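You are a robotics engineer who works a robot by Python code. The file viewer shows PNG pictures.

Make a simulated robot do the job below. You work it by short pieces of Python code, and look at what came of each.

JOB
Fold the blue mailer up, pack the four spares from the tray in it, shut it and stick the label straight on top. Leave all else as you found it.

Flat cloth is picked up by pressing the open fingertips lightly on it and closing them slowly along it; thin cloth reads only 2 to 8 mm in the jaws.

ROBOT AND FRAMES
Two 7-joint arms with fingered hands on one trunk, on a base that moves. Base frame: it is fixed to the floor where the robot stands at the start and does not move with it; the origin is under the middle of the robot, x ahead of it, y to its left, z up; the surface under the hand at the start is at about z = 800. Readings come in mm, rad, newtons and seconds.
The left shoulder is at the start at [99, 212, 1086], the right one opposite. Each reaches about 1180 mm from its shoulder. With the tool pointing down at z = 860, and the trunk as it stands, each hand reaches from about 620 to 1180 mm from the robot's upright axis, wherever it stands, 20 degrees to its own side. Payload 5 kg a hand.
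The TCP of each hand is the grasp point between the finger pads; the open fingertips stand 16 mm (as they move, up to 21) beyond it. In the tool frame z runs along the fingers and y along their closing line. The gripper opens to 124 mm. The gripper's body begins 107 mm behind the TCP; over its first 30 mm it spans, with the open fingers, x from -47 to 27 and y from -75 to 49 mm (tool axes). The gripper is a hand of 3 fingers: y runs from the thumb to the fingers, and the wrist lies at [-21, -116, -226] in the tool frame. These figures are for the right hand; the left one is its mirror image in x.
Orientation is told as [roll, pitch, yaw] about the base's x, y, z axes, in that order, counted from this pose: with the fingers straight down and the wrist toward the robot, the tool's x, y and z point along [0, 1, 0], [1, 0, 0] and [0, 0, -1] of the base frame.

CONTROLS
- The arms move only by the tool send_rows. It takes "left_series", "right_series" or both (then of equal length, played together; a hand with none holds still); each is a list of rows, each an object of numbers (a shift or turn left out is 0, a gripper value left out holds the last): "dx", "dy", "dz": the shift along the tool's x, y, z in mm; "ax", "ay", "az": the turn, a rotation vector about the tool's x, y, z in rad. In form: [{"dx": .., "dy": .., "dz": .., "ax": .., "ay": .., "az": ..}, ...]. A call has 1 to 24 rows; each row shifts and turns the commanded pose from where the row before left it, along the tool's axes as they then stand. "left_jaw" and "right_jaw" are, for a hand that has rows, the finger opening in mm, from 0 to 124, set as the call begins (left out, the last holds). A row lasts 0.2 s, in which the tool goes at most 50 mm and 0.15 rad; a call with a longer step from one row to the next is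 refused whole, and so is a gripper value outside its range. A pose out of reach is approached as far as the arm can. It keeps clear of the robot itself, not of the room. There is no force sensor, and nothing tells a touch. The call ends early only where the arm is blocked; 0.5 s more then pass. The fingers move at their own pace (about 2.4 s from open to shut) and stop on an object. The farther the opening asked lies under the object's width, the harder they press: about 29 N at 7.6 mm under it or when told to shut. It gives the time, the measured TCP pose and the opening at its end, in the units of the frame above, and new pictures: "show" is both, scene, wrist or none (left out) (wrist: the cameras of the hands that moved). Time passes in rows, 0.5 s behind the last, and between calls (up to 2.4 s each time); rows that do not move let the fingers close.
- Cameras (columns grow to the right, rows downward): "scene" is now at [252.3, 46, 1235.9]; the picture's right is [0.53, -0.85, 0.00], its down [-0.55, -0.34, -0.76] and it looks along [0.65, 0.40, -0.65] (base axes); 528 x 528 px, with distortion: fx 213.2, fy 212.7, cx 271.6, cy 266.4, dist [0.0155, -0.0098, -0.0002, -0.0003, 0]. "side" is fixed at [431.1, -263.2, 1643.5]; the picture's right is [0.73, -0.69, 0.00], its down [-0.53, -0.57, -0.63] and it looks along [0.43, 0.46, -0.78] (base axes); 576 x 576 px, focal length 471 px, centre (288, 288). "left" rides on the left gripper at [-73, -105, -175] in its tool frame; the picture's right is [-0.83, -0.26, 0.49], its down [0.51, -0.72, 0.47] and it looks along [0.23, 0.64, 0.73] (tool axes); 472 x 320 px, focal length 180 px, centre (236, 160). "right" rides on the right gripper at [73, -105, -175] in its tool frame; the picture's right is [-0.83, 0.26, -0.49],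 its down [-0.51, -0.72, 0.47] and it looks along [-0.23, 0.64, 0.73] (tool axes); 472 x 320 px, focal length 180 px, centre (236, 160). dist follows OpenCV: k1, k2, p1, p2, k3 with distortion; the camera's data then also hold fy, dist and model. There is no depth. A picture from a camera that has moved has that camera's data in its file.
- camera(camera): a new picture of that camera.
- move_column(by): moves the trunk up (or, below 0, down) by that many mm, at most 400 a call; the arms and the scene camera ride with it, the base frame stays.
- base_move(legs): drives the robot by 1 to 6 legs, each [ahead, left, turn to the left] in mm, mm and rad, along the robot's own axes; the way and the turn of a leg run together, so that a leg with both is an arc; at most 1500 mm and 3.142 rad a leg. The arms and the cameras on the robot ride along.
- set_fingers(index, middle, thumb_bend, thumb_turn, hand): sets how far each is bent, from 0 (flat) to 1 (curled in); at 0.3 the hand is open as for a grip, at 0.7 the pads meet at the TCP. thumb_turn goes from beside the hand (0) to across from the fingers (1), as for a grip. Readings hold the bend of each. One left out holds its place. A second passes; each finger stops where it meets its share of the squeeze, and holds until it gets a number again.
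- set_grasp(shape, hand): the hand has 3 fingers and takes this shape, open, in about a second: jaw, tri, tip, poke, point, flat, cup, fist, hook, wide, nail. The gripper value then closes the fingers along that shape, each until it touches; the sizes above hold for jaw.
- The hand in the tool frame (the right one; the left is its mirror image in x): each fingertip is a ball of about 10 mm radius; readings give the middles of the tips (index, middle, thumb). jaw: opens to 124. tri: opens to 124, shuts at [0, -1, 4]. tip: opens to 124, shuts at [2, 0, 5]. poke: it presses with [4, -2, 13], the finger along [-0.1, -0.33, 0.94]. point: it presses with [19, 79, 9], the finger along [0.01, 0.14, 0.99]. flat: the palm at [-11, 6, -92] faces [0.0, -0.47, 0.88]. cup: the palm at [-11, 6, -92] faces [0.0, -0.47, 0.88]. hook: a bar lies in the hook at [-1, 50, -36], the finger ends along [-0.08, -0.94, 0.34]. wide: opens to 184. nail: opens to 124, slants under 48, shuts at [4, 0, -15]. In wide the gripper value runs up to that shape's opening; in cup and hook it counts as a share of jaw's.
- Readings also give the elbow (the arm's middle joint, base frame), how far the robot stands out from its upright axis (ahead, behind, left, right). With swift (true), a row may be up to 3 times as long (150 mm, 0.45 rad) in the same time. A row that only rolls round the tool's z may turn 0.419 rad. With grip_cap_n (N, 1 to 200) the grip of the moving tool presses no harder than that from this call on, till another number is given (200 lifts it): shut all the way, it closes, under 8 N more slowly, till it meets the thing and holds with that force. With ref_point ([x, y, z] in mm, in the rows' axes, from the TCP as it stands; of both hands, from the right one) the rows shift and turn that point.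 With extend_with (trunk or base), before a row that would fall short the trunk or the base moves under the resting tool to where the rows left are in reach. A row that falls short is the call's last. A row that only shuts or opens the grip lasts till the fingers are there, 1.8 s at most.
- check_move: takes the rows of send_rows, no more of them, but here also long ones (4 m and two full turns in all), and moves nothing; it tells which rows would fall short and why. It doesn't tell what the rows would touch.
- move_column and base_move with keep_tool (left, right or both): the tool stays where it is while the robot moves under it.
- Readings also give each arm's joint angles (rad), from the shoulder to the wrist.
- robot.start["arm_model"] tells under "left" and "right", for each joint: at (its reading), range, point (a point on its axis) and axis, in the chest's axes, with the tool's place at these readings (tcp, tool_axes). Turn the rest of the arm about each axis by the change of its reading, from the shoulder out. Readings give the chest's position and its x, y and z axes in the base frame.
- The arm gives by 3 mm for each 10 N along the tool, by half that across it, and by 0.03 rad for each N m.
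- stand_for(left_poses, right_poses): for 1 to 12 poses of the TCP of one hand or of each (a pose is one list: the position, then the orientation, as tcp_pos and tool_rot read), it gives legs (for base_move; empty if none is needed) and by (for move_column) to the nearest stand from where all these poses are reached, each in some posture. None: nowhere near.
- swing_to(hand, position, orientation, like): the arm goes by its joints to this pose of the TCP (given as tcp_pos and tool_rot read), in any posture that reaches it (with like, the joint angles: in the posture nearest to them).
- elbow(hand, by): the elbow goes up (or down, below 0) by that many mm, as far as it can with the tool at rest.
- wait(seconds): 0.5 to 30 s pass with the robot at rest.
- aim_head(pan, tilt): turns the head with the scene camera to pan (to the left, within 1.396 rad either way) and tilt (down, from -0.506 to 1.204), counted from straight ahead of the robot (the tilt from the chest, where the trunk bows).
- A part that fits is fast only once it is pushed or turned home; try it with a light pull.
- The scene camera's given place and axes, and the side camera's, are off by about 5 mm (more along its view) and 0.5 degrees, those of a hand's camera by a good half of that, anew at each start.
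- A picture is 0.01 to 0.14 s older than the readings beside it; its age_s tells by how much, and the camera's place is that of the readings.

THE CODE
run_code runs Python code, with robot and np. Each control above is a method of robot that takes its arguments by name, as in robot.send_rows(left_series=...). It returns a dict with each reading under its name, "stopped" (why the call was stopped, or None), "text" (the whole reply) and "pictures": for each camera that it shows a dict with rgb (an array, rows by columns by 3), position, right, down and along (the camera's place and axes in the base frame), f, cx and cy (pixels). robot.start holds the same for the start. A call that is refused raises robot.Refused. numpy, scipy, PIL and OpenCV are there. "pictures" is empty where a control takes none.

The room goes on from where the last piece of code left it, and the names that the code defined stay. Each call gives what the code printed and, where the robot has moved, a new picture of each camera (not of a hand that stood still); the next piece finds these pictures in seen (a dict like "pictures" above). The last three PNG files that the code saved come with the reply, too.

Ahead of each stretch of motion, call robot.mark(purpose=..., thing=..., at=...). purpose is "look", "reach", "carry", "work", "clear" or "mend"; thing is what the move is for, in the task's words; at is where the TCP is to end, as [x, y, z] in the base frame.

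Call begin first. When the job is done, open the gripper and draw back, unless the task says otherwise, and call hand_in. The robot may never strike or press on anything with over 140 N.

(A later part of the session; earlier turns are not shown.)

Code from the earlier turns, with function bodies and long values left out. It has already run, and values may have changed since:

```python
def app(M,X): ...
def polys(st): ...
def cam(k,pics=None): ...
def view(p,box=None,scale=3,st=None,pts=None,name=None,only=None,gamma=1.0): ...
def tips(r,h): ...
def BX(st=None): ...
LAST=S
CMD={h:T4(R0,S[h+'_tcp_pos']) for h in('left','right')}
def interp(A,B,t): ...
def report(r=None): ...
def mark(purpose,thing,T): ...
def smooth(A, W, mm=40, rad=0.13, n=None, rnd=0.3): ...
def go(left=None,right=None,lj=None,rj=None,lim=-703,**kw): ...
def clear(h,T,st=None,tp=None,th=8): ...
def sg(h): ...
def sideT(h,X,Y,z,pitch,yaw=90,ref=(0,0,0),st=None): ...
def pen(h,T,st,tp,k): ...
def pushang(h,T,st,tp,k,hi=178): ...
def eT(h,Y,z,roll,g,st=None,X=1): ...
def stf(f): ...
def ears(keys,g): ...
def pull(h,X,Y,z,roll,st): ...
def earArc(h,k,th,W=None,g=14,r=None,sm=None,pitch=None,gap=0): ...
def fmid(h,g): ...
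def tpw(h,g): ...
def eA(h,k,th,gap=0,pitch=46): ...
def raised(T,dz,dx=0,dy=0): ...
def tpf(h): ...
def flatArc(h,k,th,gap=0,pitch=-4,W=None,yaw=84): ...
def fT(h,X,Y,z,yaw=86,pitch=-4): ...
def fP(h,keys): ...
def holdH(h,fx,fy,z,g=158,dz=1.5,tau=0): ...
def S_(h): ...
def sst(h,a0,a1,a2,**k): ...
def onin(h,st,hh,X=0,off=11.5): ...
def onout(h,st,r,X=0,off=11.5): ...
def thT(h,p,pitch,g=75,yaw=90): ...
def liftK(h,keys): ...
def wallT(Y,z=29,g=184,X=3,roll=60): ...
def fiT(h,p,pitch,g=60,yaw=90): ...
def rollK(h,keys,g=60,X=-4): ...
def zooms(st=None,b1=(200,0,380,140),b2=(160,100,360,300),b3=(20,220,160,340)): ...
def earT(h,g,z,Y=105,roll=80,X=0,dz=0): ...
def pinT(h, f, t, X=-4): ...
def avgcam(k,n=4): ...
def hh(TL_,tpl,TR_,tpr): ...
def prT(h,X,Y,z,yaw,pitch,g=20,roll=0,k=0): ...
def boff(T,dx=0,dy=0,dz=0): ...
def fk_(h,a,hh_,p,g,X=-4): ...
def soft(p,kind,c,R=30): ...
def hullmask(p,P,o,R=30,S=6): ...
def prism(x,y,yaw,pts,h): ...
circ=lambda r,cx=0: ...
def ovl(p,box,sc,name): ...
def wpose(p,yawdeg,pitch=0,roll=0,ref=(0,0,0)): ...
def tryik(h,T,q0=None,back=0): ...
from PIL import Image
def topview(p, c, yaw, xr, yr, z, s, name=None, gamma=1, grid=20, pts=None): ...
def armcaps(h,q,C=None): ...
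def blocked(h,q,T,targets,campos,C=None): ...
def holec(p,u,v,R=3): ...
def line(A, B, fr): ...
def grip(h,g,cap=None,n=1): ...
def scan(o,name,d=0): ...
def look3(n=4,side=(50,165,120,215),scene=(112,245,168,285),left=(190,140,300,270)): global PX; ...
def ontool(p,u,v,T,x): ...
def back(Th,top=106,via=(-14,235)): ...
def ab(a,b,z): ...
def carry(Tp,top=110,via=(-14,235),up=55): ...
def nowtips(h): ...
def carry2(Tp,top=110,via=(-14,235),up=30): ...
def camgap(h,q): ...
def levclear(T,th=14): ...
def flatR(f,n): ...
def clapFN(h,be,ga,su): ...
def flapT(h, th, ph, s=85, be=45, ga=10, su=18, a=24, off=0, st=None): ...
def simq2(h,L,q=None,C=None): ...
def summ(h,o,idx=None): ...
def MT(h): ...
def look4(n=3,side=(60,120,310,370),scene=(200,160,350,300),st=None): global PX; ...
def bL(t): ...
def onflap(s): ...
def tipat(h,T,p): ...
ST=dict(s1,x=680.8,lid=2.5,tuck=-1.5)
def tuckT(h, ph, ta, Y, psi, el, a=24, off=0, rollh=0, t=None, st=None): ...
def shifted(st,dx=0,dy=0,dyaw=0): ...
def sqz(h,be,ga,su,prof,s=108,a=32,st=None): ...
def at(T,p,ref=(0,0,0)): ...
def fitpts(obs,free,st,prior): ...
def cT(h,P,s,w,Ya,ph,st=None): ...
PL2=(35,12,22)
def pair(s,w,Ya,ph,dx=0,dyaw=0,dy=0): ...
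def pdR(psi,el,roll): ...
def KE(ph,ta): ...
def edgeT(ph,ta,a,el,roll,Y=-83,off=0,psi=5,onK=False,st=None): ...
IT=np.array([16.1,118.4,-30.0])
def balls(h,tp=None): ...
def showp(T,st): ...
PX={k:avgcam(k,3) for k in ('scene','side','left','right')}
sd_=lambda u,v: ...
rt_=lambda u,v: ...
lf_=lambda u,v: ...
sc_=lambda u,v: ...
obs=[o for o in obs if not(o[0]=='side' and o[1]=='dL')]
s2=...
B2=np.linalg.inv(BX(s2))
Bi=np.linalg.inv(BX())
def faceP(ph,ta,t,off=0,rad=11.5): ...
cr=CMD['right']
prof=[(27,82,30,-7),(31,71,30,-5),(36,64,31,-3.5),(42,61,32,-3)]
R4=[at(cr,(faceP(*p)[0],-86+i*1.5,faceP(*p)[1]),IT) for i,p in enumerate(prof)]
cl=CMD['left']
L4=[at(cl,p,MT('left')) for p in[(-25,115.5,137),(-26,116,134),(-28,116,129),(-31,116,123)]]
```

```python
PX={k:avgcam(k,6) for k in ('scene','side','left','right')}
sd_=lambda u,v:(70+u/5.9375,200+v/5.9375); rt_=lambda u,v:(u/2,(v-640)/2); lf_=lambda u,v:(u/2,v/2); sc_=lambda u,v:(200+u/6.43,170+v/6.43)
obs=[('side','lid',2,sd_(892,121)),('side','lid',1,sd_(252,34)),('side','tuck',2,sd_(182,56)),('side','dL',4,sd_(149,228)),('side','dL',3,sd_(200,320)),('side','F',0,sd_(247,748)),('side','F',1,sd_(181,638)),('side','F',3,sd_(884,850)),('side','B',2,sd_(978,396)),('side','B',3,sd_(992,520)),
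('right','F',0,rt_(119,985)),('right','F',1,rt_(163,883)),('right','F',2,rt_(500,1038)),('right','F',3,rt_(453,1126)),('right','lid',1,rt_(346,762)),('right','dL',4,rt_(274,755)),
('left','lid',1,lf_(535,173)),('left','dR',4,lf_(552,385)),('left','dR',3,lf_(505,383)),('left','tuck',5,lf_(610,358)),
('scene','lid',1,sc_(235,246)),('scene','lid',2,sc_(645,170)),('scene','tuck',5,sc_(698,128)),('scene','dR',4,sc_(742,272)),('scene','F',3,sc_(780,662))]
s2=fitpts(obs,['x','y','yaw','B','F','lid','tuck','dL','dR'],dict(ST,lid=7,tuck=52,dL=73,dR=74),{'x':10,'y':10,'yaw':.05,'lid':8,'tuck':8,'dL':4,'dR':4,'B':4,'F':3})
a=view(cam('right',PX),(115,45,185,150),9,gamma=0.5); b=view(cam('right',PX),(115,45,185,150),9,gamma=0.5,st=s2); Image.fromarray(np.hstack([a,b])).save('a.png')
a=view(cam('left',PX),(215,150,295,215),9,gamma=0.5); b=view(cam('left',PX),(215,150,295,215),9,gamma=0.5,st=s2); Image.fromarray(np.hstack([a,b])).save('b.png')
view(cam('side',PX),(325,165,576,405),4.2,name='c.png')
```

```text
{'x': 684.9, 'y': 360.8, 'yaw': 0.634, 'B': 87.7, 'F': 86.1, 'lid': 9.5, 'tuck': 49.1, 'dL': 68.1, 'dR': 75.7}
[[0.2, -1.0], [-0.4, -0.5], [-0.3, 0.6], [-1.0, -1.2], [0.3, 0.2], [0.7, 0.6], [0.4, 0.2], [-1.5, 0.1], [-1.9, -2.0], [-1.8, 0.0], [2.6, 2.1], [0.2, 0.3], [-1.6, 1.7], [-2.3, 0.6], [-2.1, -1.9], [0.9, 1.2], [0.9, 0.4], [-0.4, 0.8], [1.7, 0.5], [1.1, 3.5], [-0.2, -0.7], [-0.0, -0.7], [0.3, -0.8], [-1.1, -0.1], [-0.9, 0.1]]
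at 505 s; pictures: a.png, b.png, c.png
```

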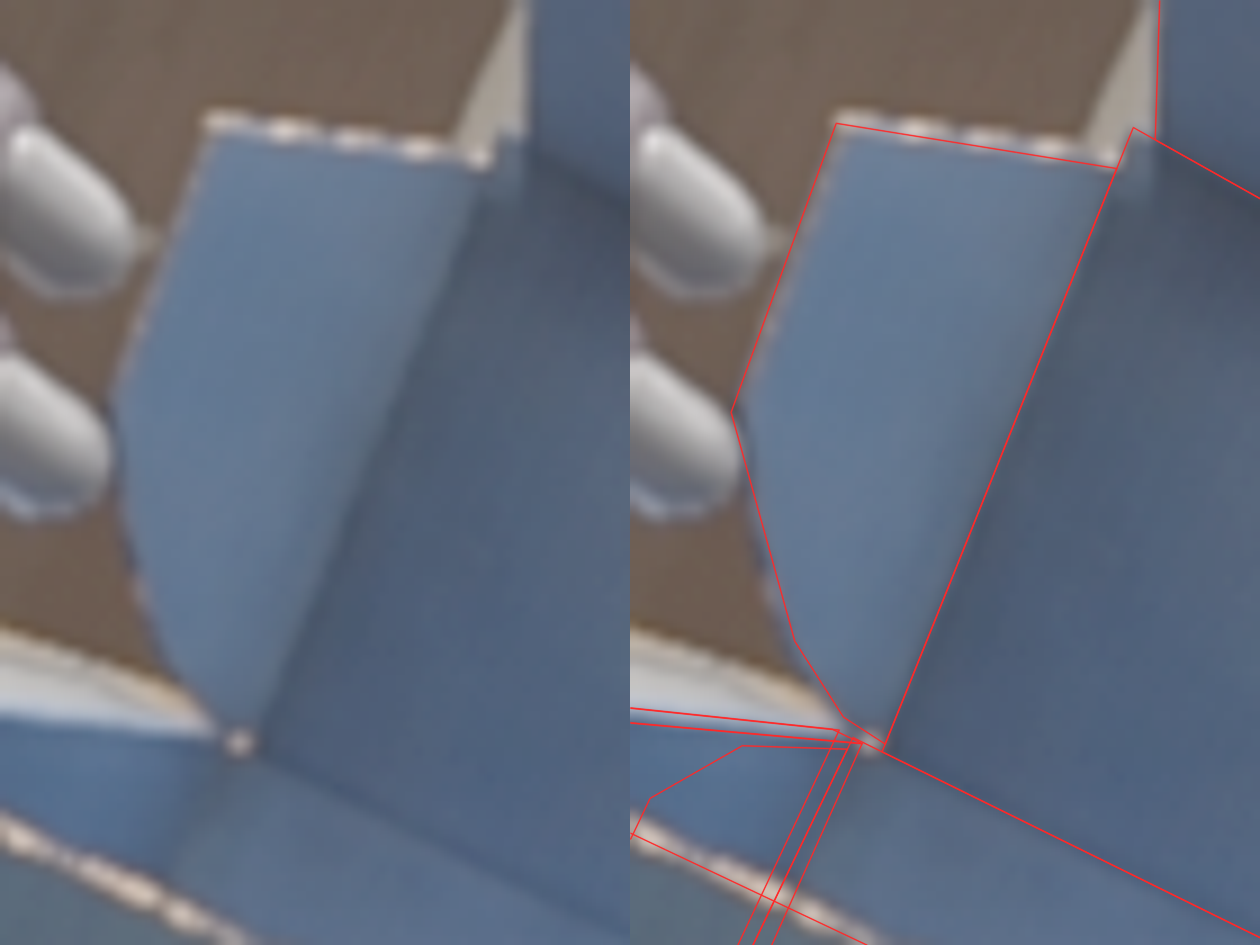

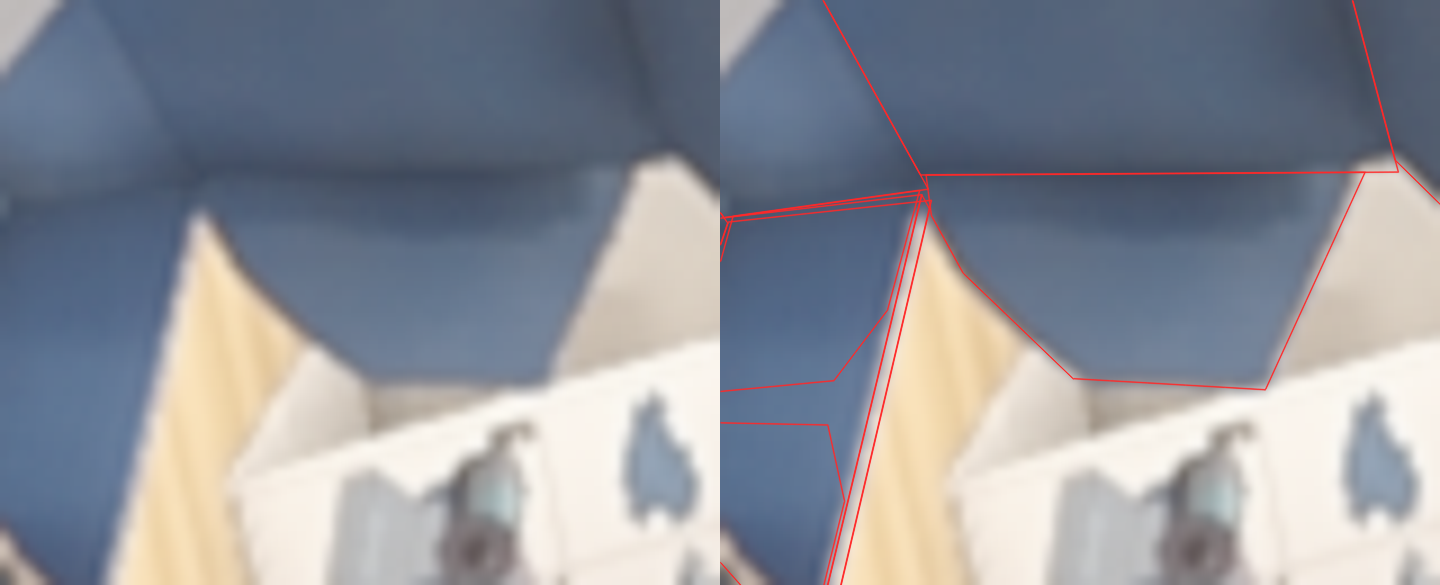

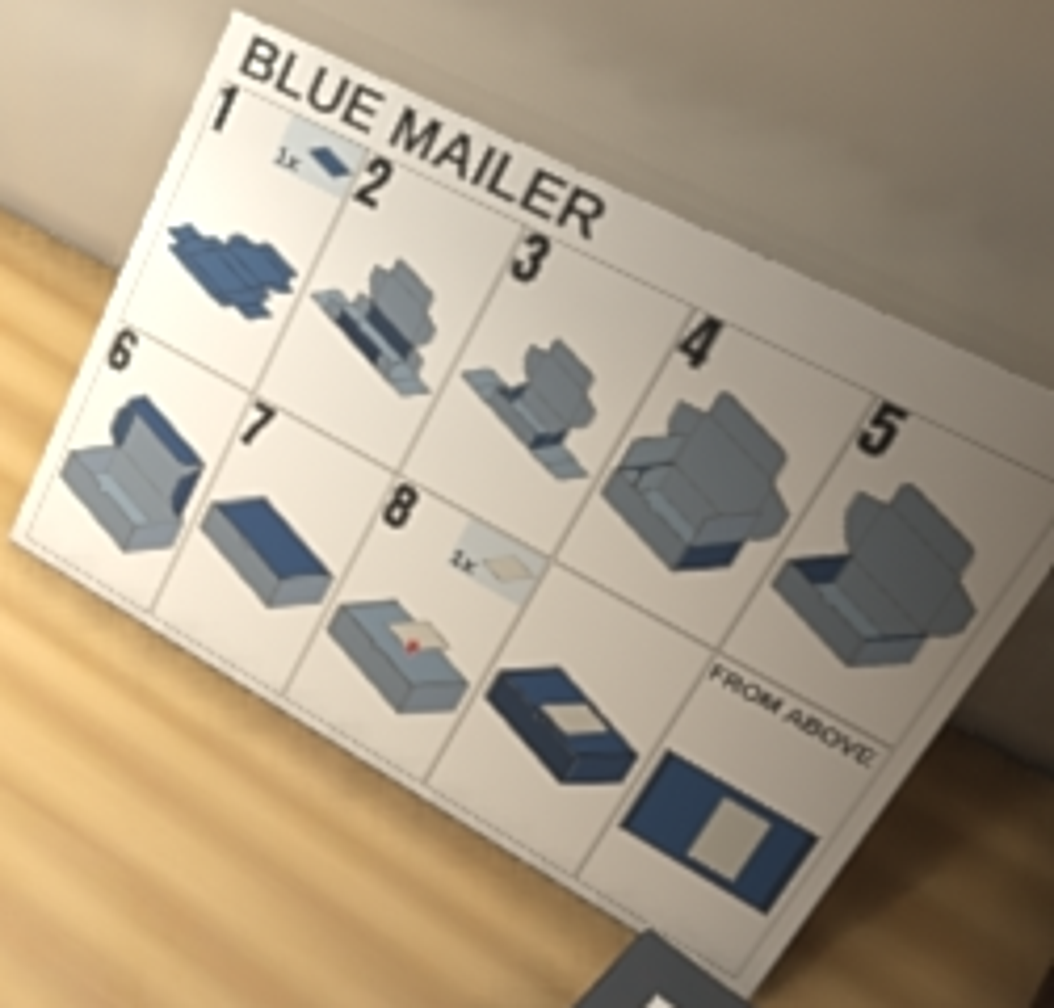

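```python
ST.update(x=684.9,y=360.8,yaw=0.636,lid=7.2,tuck=49,dL=71,dR=74.5,F=85,B=90); Bi=np.linalg.inv(BX())
print(np.round(nowtips('right')).tolist())
YI=-82
A0=edgeT(7.2,49,86,-7,-17,Y=YI,off=8)
PA=[edgeT(7.2,49,86,-7,-17,Y=YI,off=0),edgeT(9.5,57,86,-6.5,-17,Y=YI),edgeT(12,64,86,-6,-17,Y=YI),edgeT(14,70,18,-5,-17,Y=YI,off=-1,onK=True)]
c=CMD['right']
RA=smooth(c,[at(interp(c,A0,0.6),(-45,-88,270),IT),at(A0,(10,-84,298),IT),A0],mm=34,rad=0.12,rnd=0.45)
for T in RA: showp(T,ST)
for T,(ph,ta) in zip(PA,[(7.2,49),(9.5,57),(12,64),(14,71)]): showp(T,dict(ST,lid=ph,tuck=ta))
showp(PA[-1],dict(ST,lid=19,tuck=60)); showp(PA[-1],dict(ST,lid=9,tuck=78))
LP=raised(cT('left',PL2,90,30,143,14),0,0,1.2); cl=CMD['left']
LA=smooth(cl,[at(cl,(-18,150,135),MT('left')),LP],mm=20,rnd=0.45)
for T in LA: print(np.round(app(Bi,app(T,MT('left')))),clear('left',T,tp='flat',th=14),'|',clear('left',T,st=dict(ST,lid=18,tuck=60),tp='flat',th=14))
print(summ('right',simq2('right',RA+PA)),summ('left',simq2('left',LA)))
```

```text
[[13.0, 119.0, -29.0], [-19.0, 37.0, 7.0], [54.0, 38.0, -40.0]]
7.2 49 idx [-53. -83. 219.] mid [ -82. -119.  140.] s,w [ 82. 149.] 
7.2 49 idx [-48. -86. 247.] mid [ -78. -127.  172.] s,w [113. 142.] 
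7.2 49 idx [-35. -87. 272.] mid [ -66. -135.  202.] s,w [141. 126.] 
7.2 49 idx [ -8. -85. 288.] mid [ -41. -139.  223.] s,w [159.  98.] 
7.2 49 idx [ 25. -84. 291.] mid [  -8. -141.  229.] s,w [161.  65.] 
7.2 49 idx [ 57. -83. 283.] mid [  24. -141.  221.] s,w [149.  34.] tuck:idx+11,mid+12
7.2 49 idx [ 89. -82. 273.] mid [  56. -140.  211.] s,w [135.   4.] tuck:idx+4,mid+12
7.2 49 idx [ 88. -82. 265.] mid [  55. -140.  203.] s,w [127.   6.] lid:mid+11 tuck:idx-4,mid+9 dR:mid+11
9.5 57 idx [ 76. -82. 254.] mid [  44. -140.  192.] s,w [118.  13.] tuck:idx-4,mid+7 dR:mid+7
12 64 idx [ 66. -82. 243.] mid [  34. -140.  180.] s,w [109.  20.] lid:idx+8 tuck:idx-5,mid+7 dR:mid+3
14 71 idx [ 59. -82. 231.] mid [  28. -140.  169.] s,w [100.  25.] lid:idx-3 tuck:idx-6,mid+7 dR:mid+0
19 60 idx [ 59. -82. 231.] mid [  28. -140.  169.] s,w [102.  16.] lid:idx+1,mid+9 tuck:idx-8,mid+6,palm+6 dR:mid+2
9 78 idx [ 59. -82. 231.] mid [  28. -140.  169.] s,w [97. 33.] lid:idx-5 tuck:idx-7,mid+9 dR:mid-2
[-26. 131. 128.]  | dL:mid+12,idx+4
[-17. 144. 134.]  | dL:mid+5,idx+7
[ -4. 148. 142.] dL:mid+8,idx+12 | dL:mid+5,idx+13
[ 11. 146. 150.] dL:mid+3,idx+9 | dL:mid+8
[ 26. 144. 158.] dL:mid+6,idx+13 | dL:mid+12
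e0.000 m0.48 elbY-609 elbZ135..198 cam110 [1.75, 0.9, -1.05, 1.79, 0.82, -0.49, 0.21] e0.000 m0.09 elbY342 elbZ-130..-106 cam110 [1.12, 0.32, -0.49, 2.36, -0.02, -1.29, 2.48]
at 505 s; pictures: scene, side
```

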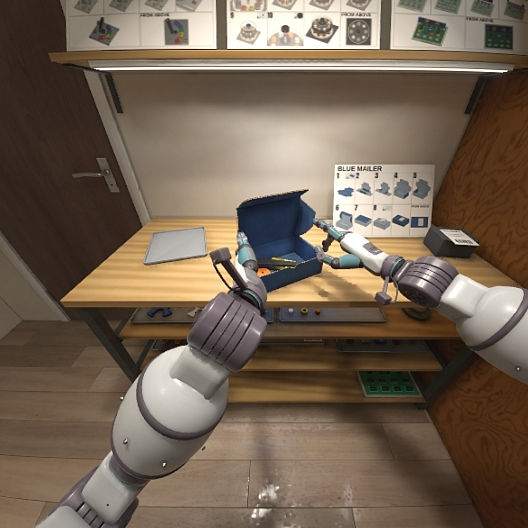

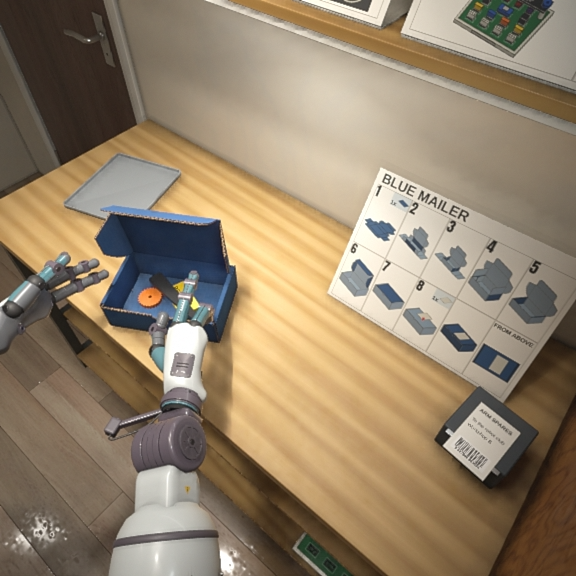

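```python
RO=-20
A0=edgeT(7.2,49,86,-7,RO,Y=YI,off=8)
PA=[edgeT(7.2,49,86,-7,RO,Y=YI,off=0),edgeT(9.5,57,86,-6.5,RO,Y=YI),edgeT(12,64,86,-6,RO,Y=YI),edgeT(13.5,70,18,-5,RO,Y=YI,off=0,onK=True)]
RA=smooth(c,[at(interp(c,A0,0.6),(-45,-88,270),IT),at(A0,(10,-84,298),IT),A0],mm=34,rad=0.12,rnd=0.45)
LP=raised(cT('left',PL2,90,30,145,14),0,0,1.2)
LA=smooth(cl,[at(cl,(-22,157,135),MT('left')),LP],mm=20,rnd=0.45)
mark('mend','lid and dust flaps of the blue mailer',PA[-1])
go(LA,RA+PA)
report()
look4(n=1,st=dict(ST,lid=14,tuck=71),side=(70,190,270,350),scene=(200,160,360,300))
```

```text
right elbow y min/end -610 -550
right elbow now [-325. -546.  161.]
left tcp [-82.8 101.2 227.7] err [-2.1 -1.9  1.1] [0.003 0.001 0.001] gap 119.2 q [1.13, 0.33, -0.5, 2.36, -0.01, -1.31, 2.48]
    tips(box) [[21.5, 154.6, 190.5], [23.5, 144.0, 157.4], [-15.8, 178.6, 239.4]] tool [[-15.6, 118.0, -30.9], [15.7, 131.4, -23.8], [-50.7, 68.8, -57.6]] [0.01, 0.0, 0.7, 0.0]
right tcp [  -6.1 -140.6  145.6] err [-0.9 -1.6  0.2] [ 0.003 -0.     0.   ] gap 74.1 q [1.75, 0.9, -1.04, 1.79, 0.82, -0.5, 0.16]
    tips(box) [[59.2, -84.1, 230.9], [28.1, -148.3, 168.8], [-13.6, -72.4, 180.9]] tool [[16.6, 116.8, -28.6], [-18.9, 36.8, 7.3], [52.6, 36.6, -43.0]] [0.02, 0.52, 0.97, 0.32]
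at 509 s; pictures: scene, right, left, side, a.png, b.png, c.png
```

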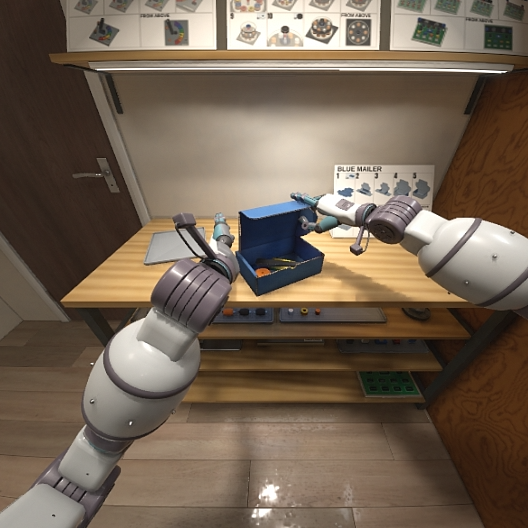

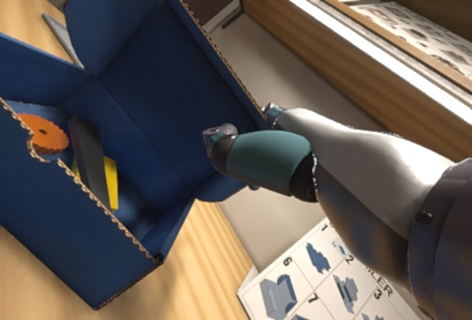

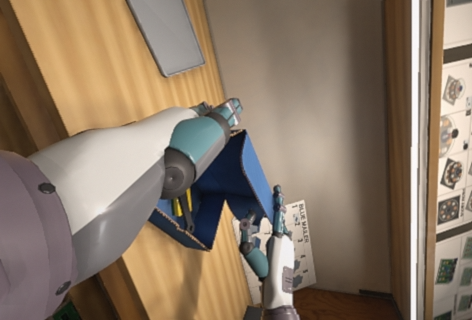

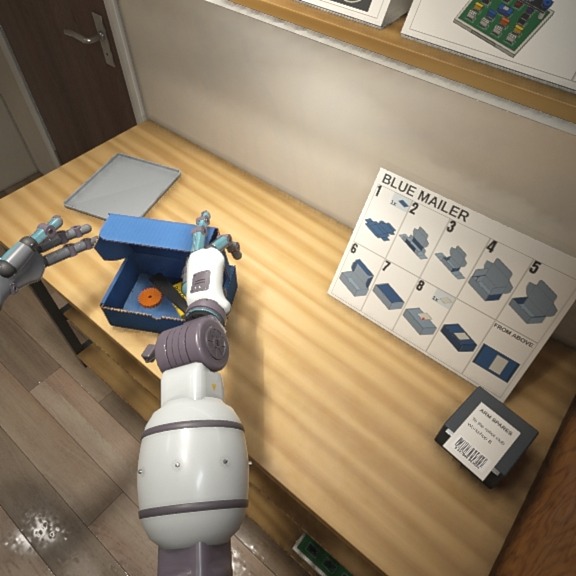

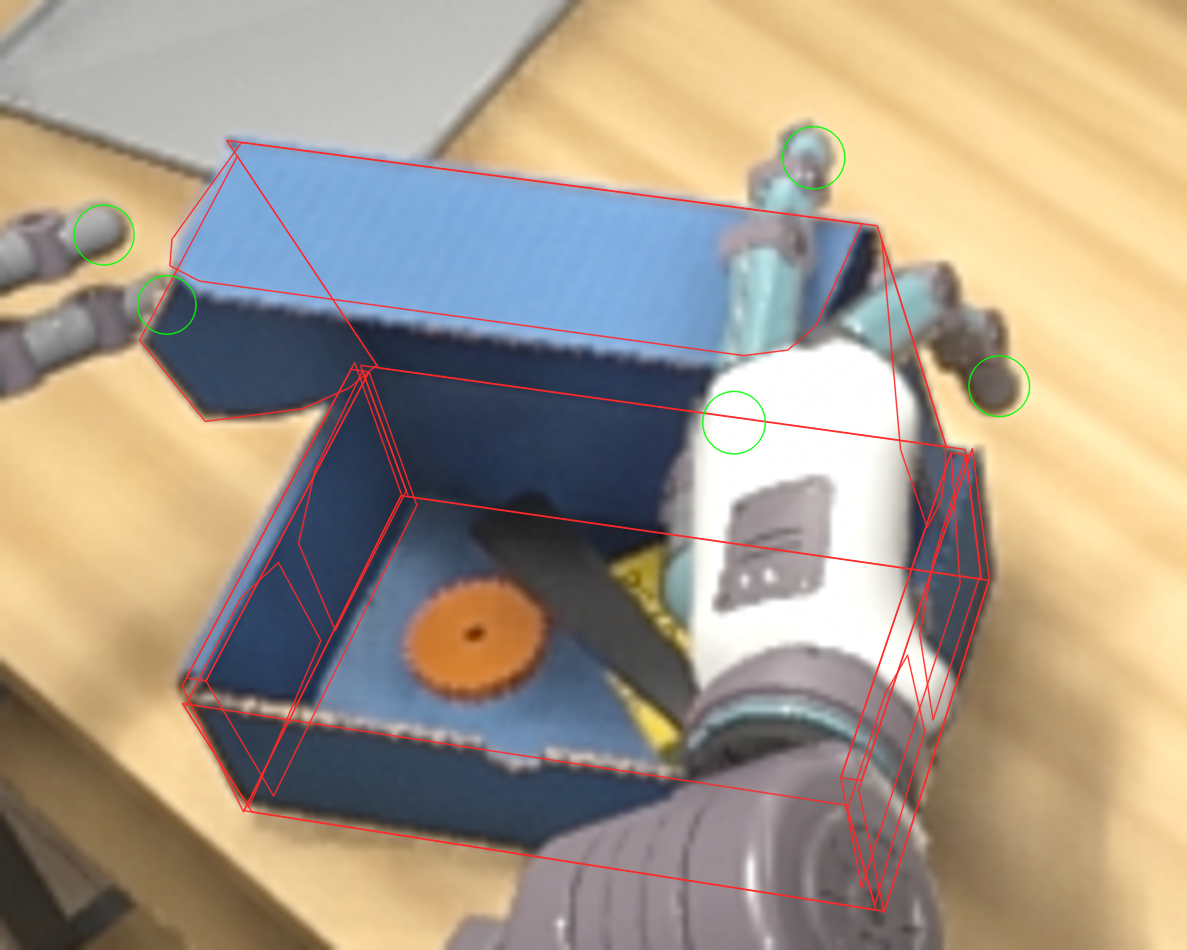

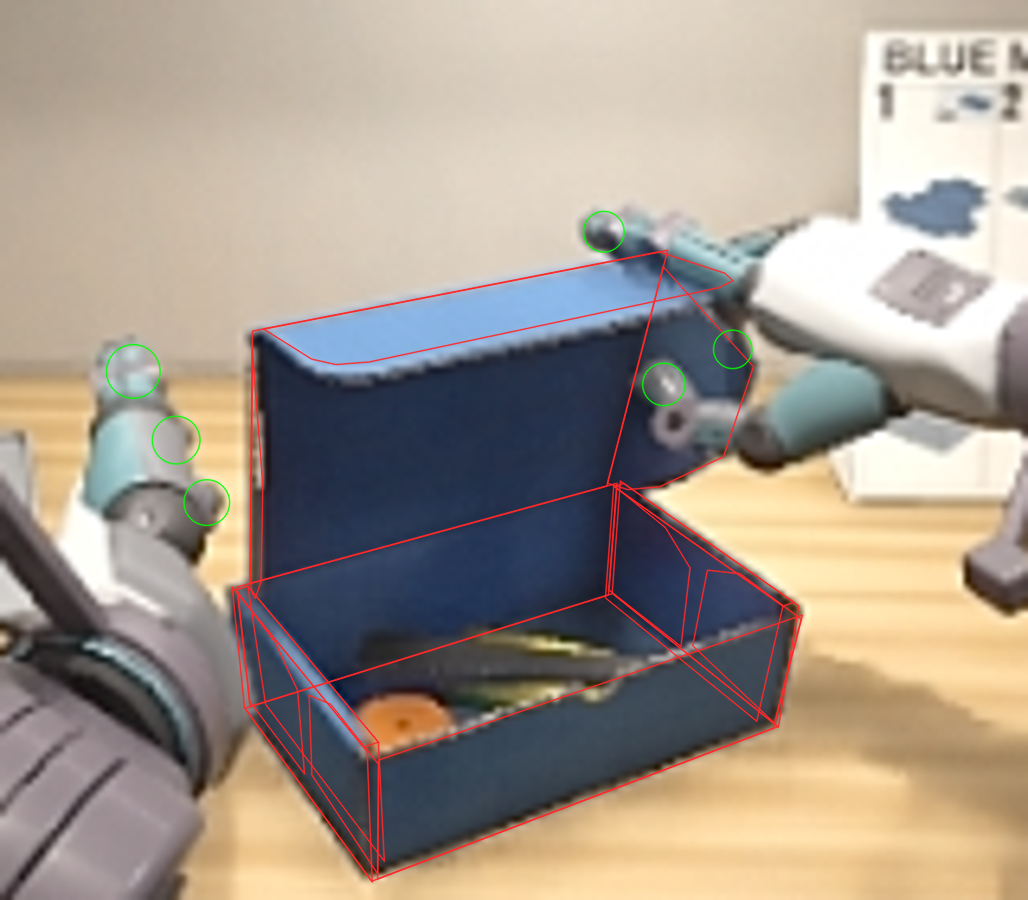

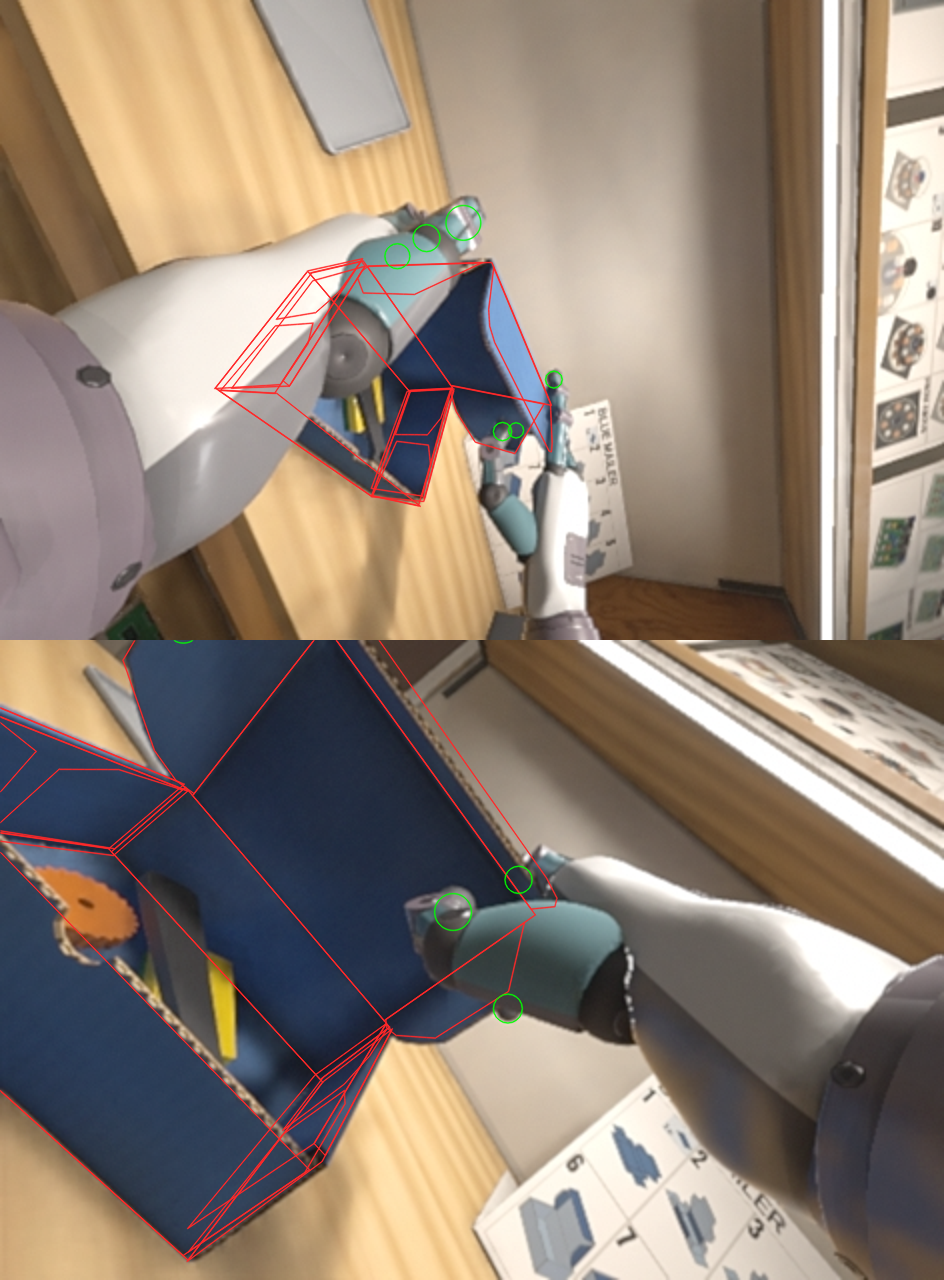

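```python
MIDT=np.array([-18.9,36.8,7.3])
R2=[edgeT(13.7,70,a,-5,roll,Y=Y,off=0,onK=True) for a,roll,Y in[(18.5,-14,-82),(19,-9,-82),(19.5,-3.5,-82),(20,2,-82),(20,7.5,-82)]]
L2=[raised(cT('left',PL2,88,w,Ya,14),0,0,1.5) for w,Ya in[(29,139),(29,132),(29,125),(29.5,118),(30,110)]]
for T,Tl,d in zip(R2,L2,(74,74,86,98,110)):
    st=dict(ST,lid=14,tuck=76,dR=d,dL=d); showp(T,st); print('      L',clear('left',Tl,st=st,tp='flat',th=8))
mark('work','dust flaps of the blue mailer',R2[-1])
go(L2,R2)
report()
look4(n=1,st=dict(ST,lid=14,tuck=76,dL=109,dR=109),side=(70,190,270,350),scene=(200,160,360,300))
```

```text
14 76 idx [ 61. -82. 233.] mid [  28. -139.  162.] s,w [94. 27.] lid:idx-2 tuck:idx-2,mid+6 dR:mid-2
      L 
14 76 idx [ 61. -82. 233.] mid [  27. -133.  158.] s,w [90. 28.] lid:idx-2 tuck:idx-2,mid+5 dR:mid-7
      L dL:mid+2
14 76 idx [ 62. -82. 232.] mid [  27. -125.  154.] s,w [86. 30.] lid:idx-2 tuck:idx-2,mid+4 dR:mid-4
      L dL:mid+2
14 76 idx [ 62. -82. 232.] mid [  26. -117.  150.] s,w [83. 31.] lid:idx-2 tuck:idx-2,mid+4 dR:mid-3
      L dL:mid+1,idx+6
14 76 idx [ 62. -82. 232.] mid [  25. -109.  148.] s,w [80. 33.] lid:idx-2 tuck:idx-2,mid+4 dR:mid-3
      L dL:mid+0,idx+4
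right elbow y min/end -547 -537
right elbow now [-326. -538.  122.]
left tcp [-80.7  66.7 224.1] err [-0.4 -1.7 -0.6] [0.008 0.002 0.006] gap 119.2 q [1.16, 0.27, -0.55, 2.3, -0.07, -1.3, 2.49]
    tips(box) [[23.3, 120.8, 187.0], [26.3, 111.7, 155.0], [-14.1, 144.4, 236.1]] tool [[-15.6, 118.0, -30.9], [14.1, 132.0, -24.8], [-50.7, 68.8, -57.6]] [0.01, 0.0, 0.7, 0.0]
right tcp [ -8.6 -90.3 134.8] err [0.4 0.2 2.6] [ 0.002 -0.009 -0.005] gap 80.4 q [1.64, 0.86, -0.92, 1.81, 0.9, -0.52, 0.49]
    tips(box) [[60.8, -82.0, 246.4], [24.9, -110.7, 150.3], [-10.0, -44.2, 197.3]] tool [[17.9, 124.7, -38.5], [-20.5, 36.3, 6.8], [53.9, 37.8, -41.3]] [0.0, 0.51, 0.97, 0.32]
at 511 s; pictures: scene, right, left, side, a.png, b.png, c.png
```

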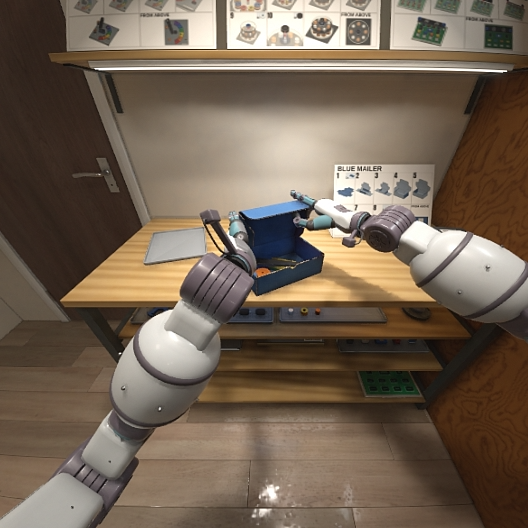

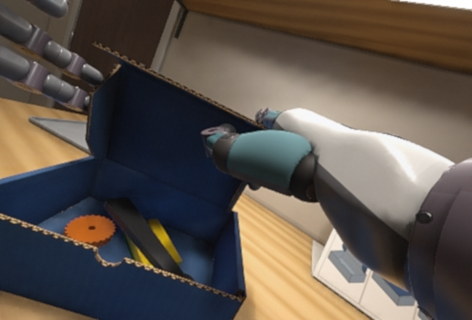

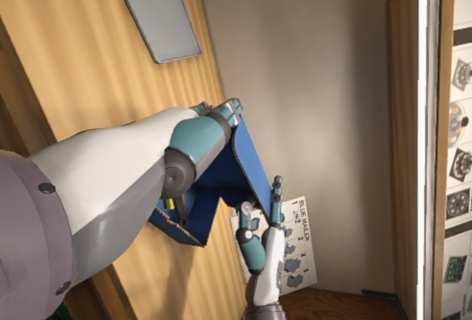

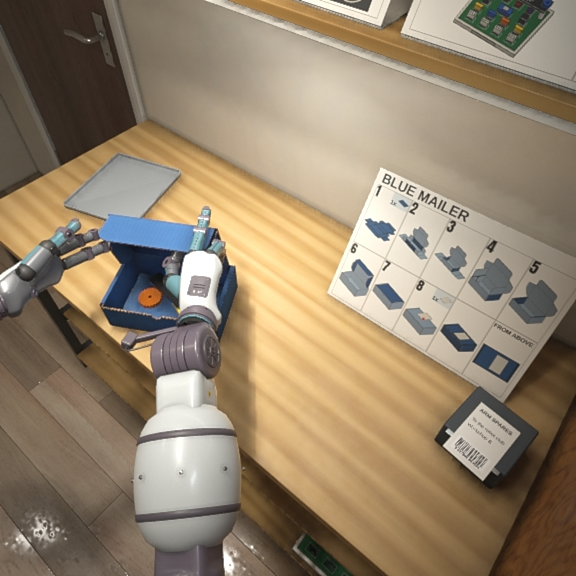

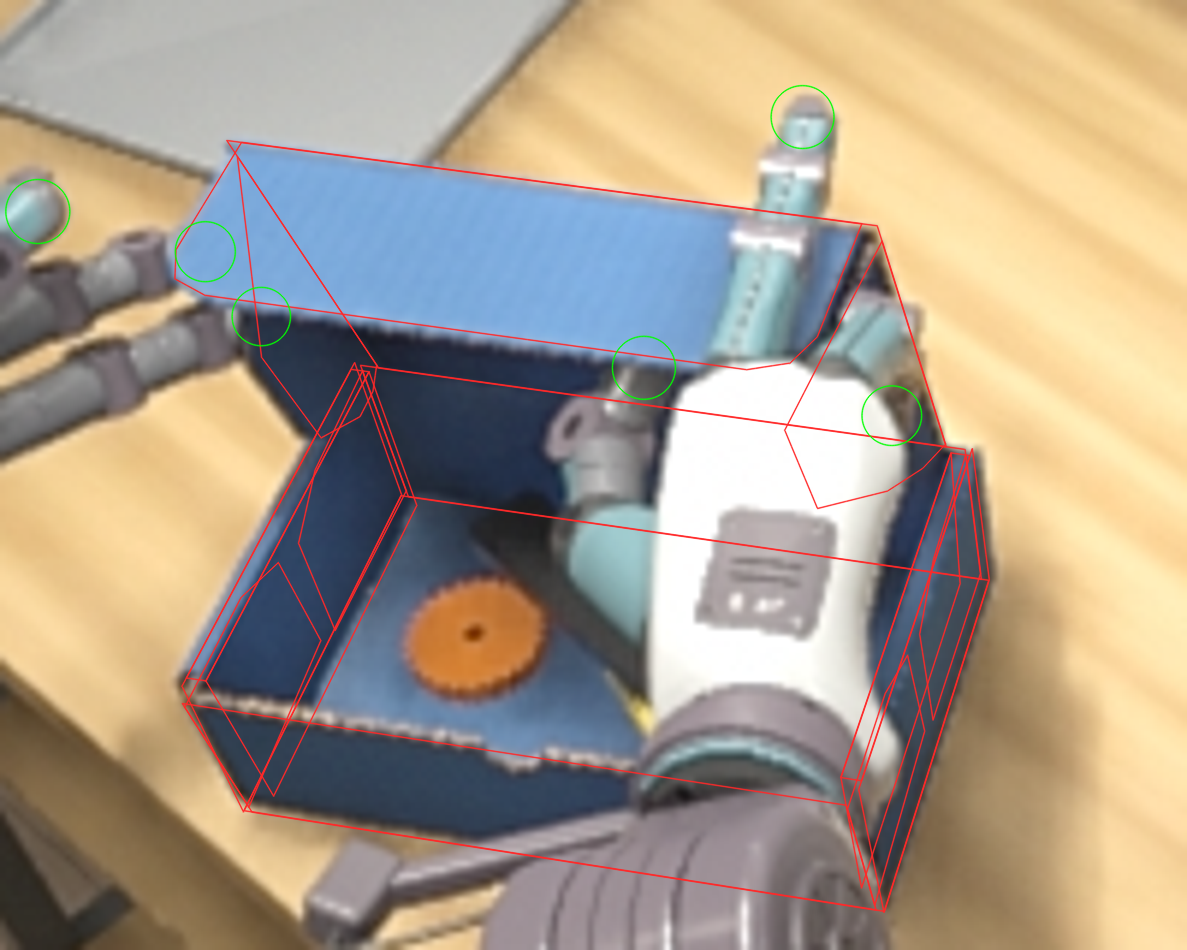

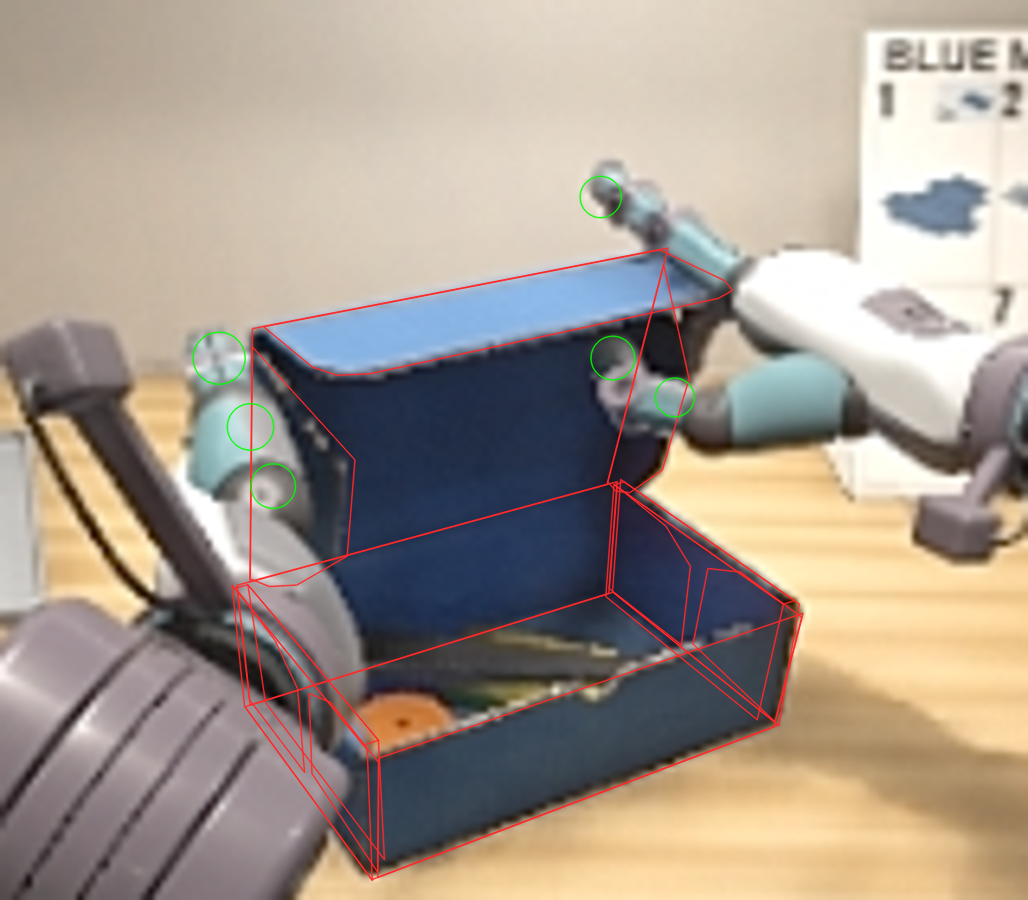

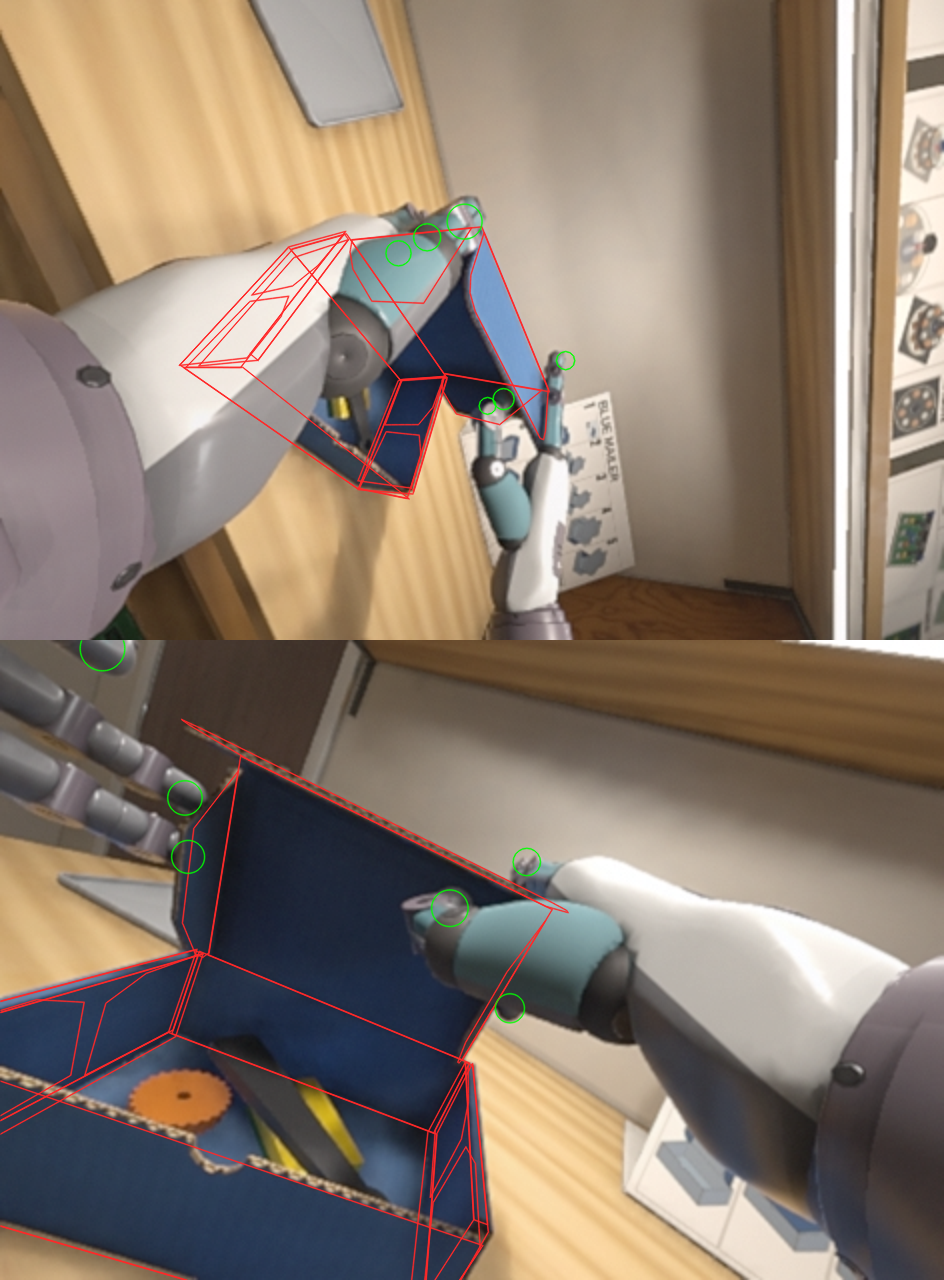

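```python
prof=[(17.5,20,-4.5,-2),(21.5,20,-3.5,-3.5),(25.5,20,-2.5,-4)]
R3=[edgeT(ph,70,a,el,7,Y=-82,off=off,onK=True) for ph,a,el,off in prof]
L3=[raised(cT('left',PL2,88,30,110,ph-1),0,0,1.5) for ph,*_ in prof]
for T,Tl,(ph,*_) in zip(R3,L3,prof):
    st=dict(ST,lid=ph,tuck=88-ph,dR=106,dL=106); showp(T,st); print('       L',clear('left',Tl,st=st,tp='flat',th=8))
mark('work','lid of the blue mailer',R3[-1])
go(L3,R3)
report()
look4(n=1,st=dict(ST,lid=25.5,tuck=66,dL=105,dR=106),side=(70,200,270,360),scene=(200,170,360,310))
```

```text
17.5 70.5 idx [ 52. -82. 228.] mid [  16. -110.  143.] s,w [81. 38.] lid:idx-4 tuck:idx-5,mid+6 dR:mid-3
       L dL:mid-3,idx+1
21.5 66.5 idx [ 42. -82. 223.] mid [   8. -110.  138.] s,w [81. 42.] lid:idx-5 tuck:idx-7,mid+7 dR:mid-2
       L dL:mid-3,idx+0
25.5 62.5 idx [ 32. -82. 219.] mid [  -1. -109.  133.] s,w [83. 46.] lid:idx-6 tuck:idx-9,mid+8 dR:mid-2
       L dL:mid-3,idx+0
right elbow y min/end -554 -554
right elbow now [-356. -552.  103.]
left tcp [-93.7  68.7 215.2] err [-0.1  0.3  1. ] [0.007 0.    0.006] gap 119.2 q [1.13, 0.26, -0.56, 2.32, -0.1, -1.3, 2.49]
    tips(box) [[10.4, 122.7, 178.3], [12.1, 112.2, 145.8], [-27.1, 146.4, 227.3]] tool [[-15.6, 118.0, -30.9], [15.3, 130.8, -23.7], [-50.7, 68.8, -57.6]] [0.01, 0.0, 0.7, 0.0]
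right tcp [-34.2 -90.1 117.5] err [0.  0.9 1.8] [ 0.    -0.004 -0.003] gap 79.4 q [1.55, 0.9, -0.88, 1.87, 0.83, -0.46, 0.52]
    tips(box) [[30.8, -82.4, 228.6], [-1.5, -110.0, 134.7], [-38.2, -43.6, 179.6]] tool [[16.0, 122.7, -36.4], [-20.2, 36.2, 6.5], [53.9, 37.8, -41.3]] [0.0, 0.52, 0.96, 0.32]
at 513 s; pictures: scene, right, left, side, a.png, b.png, c.png
```

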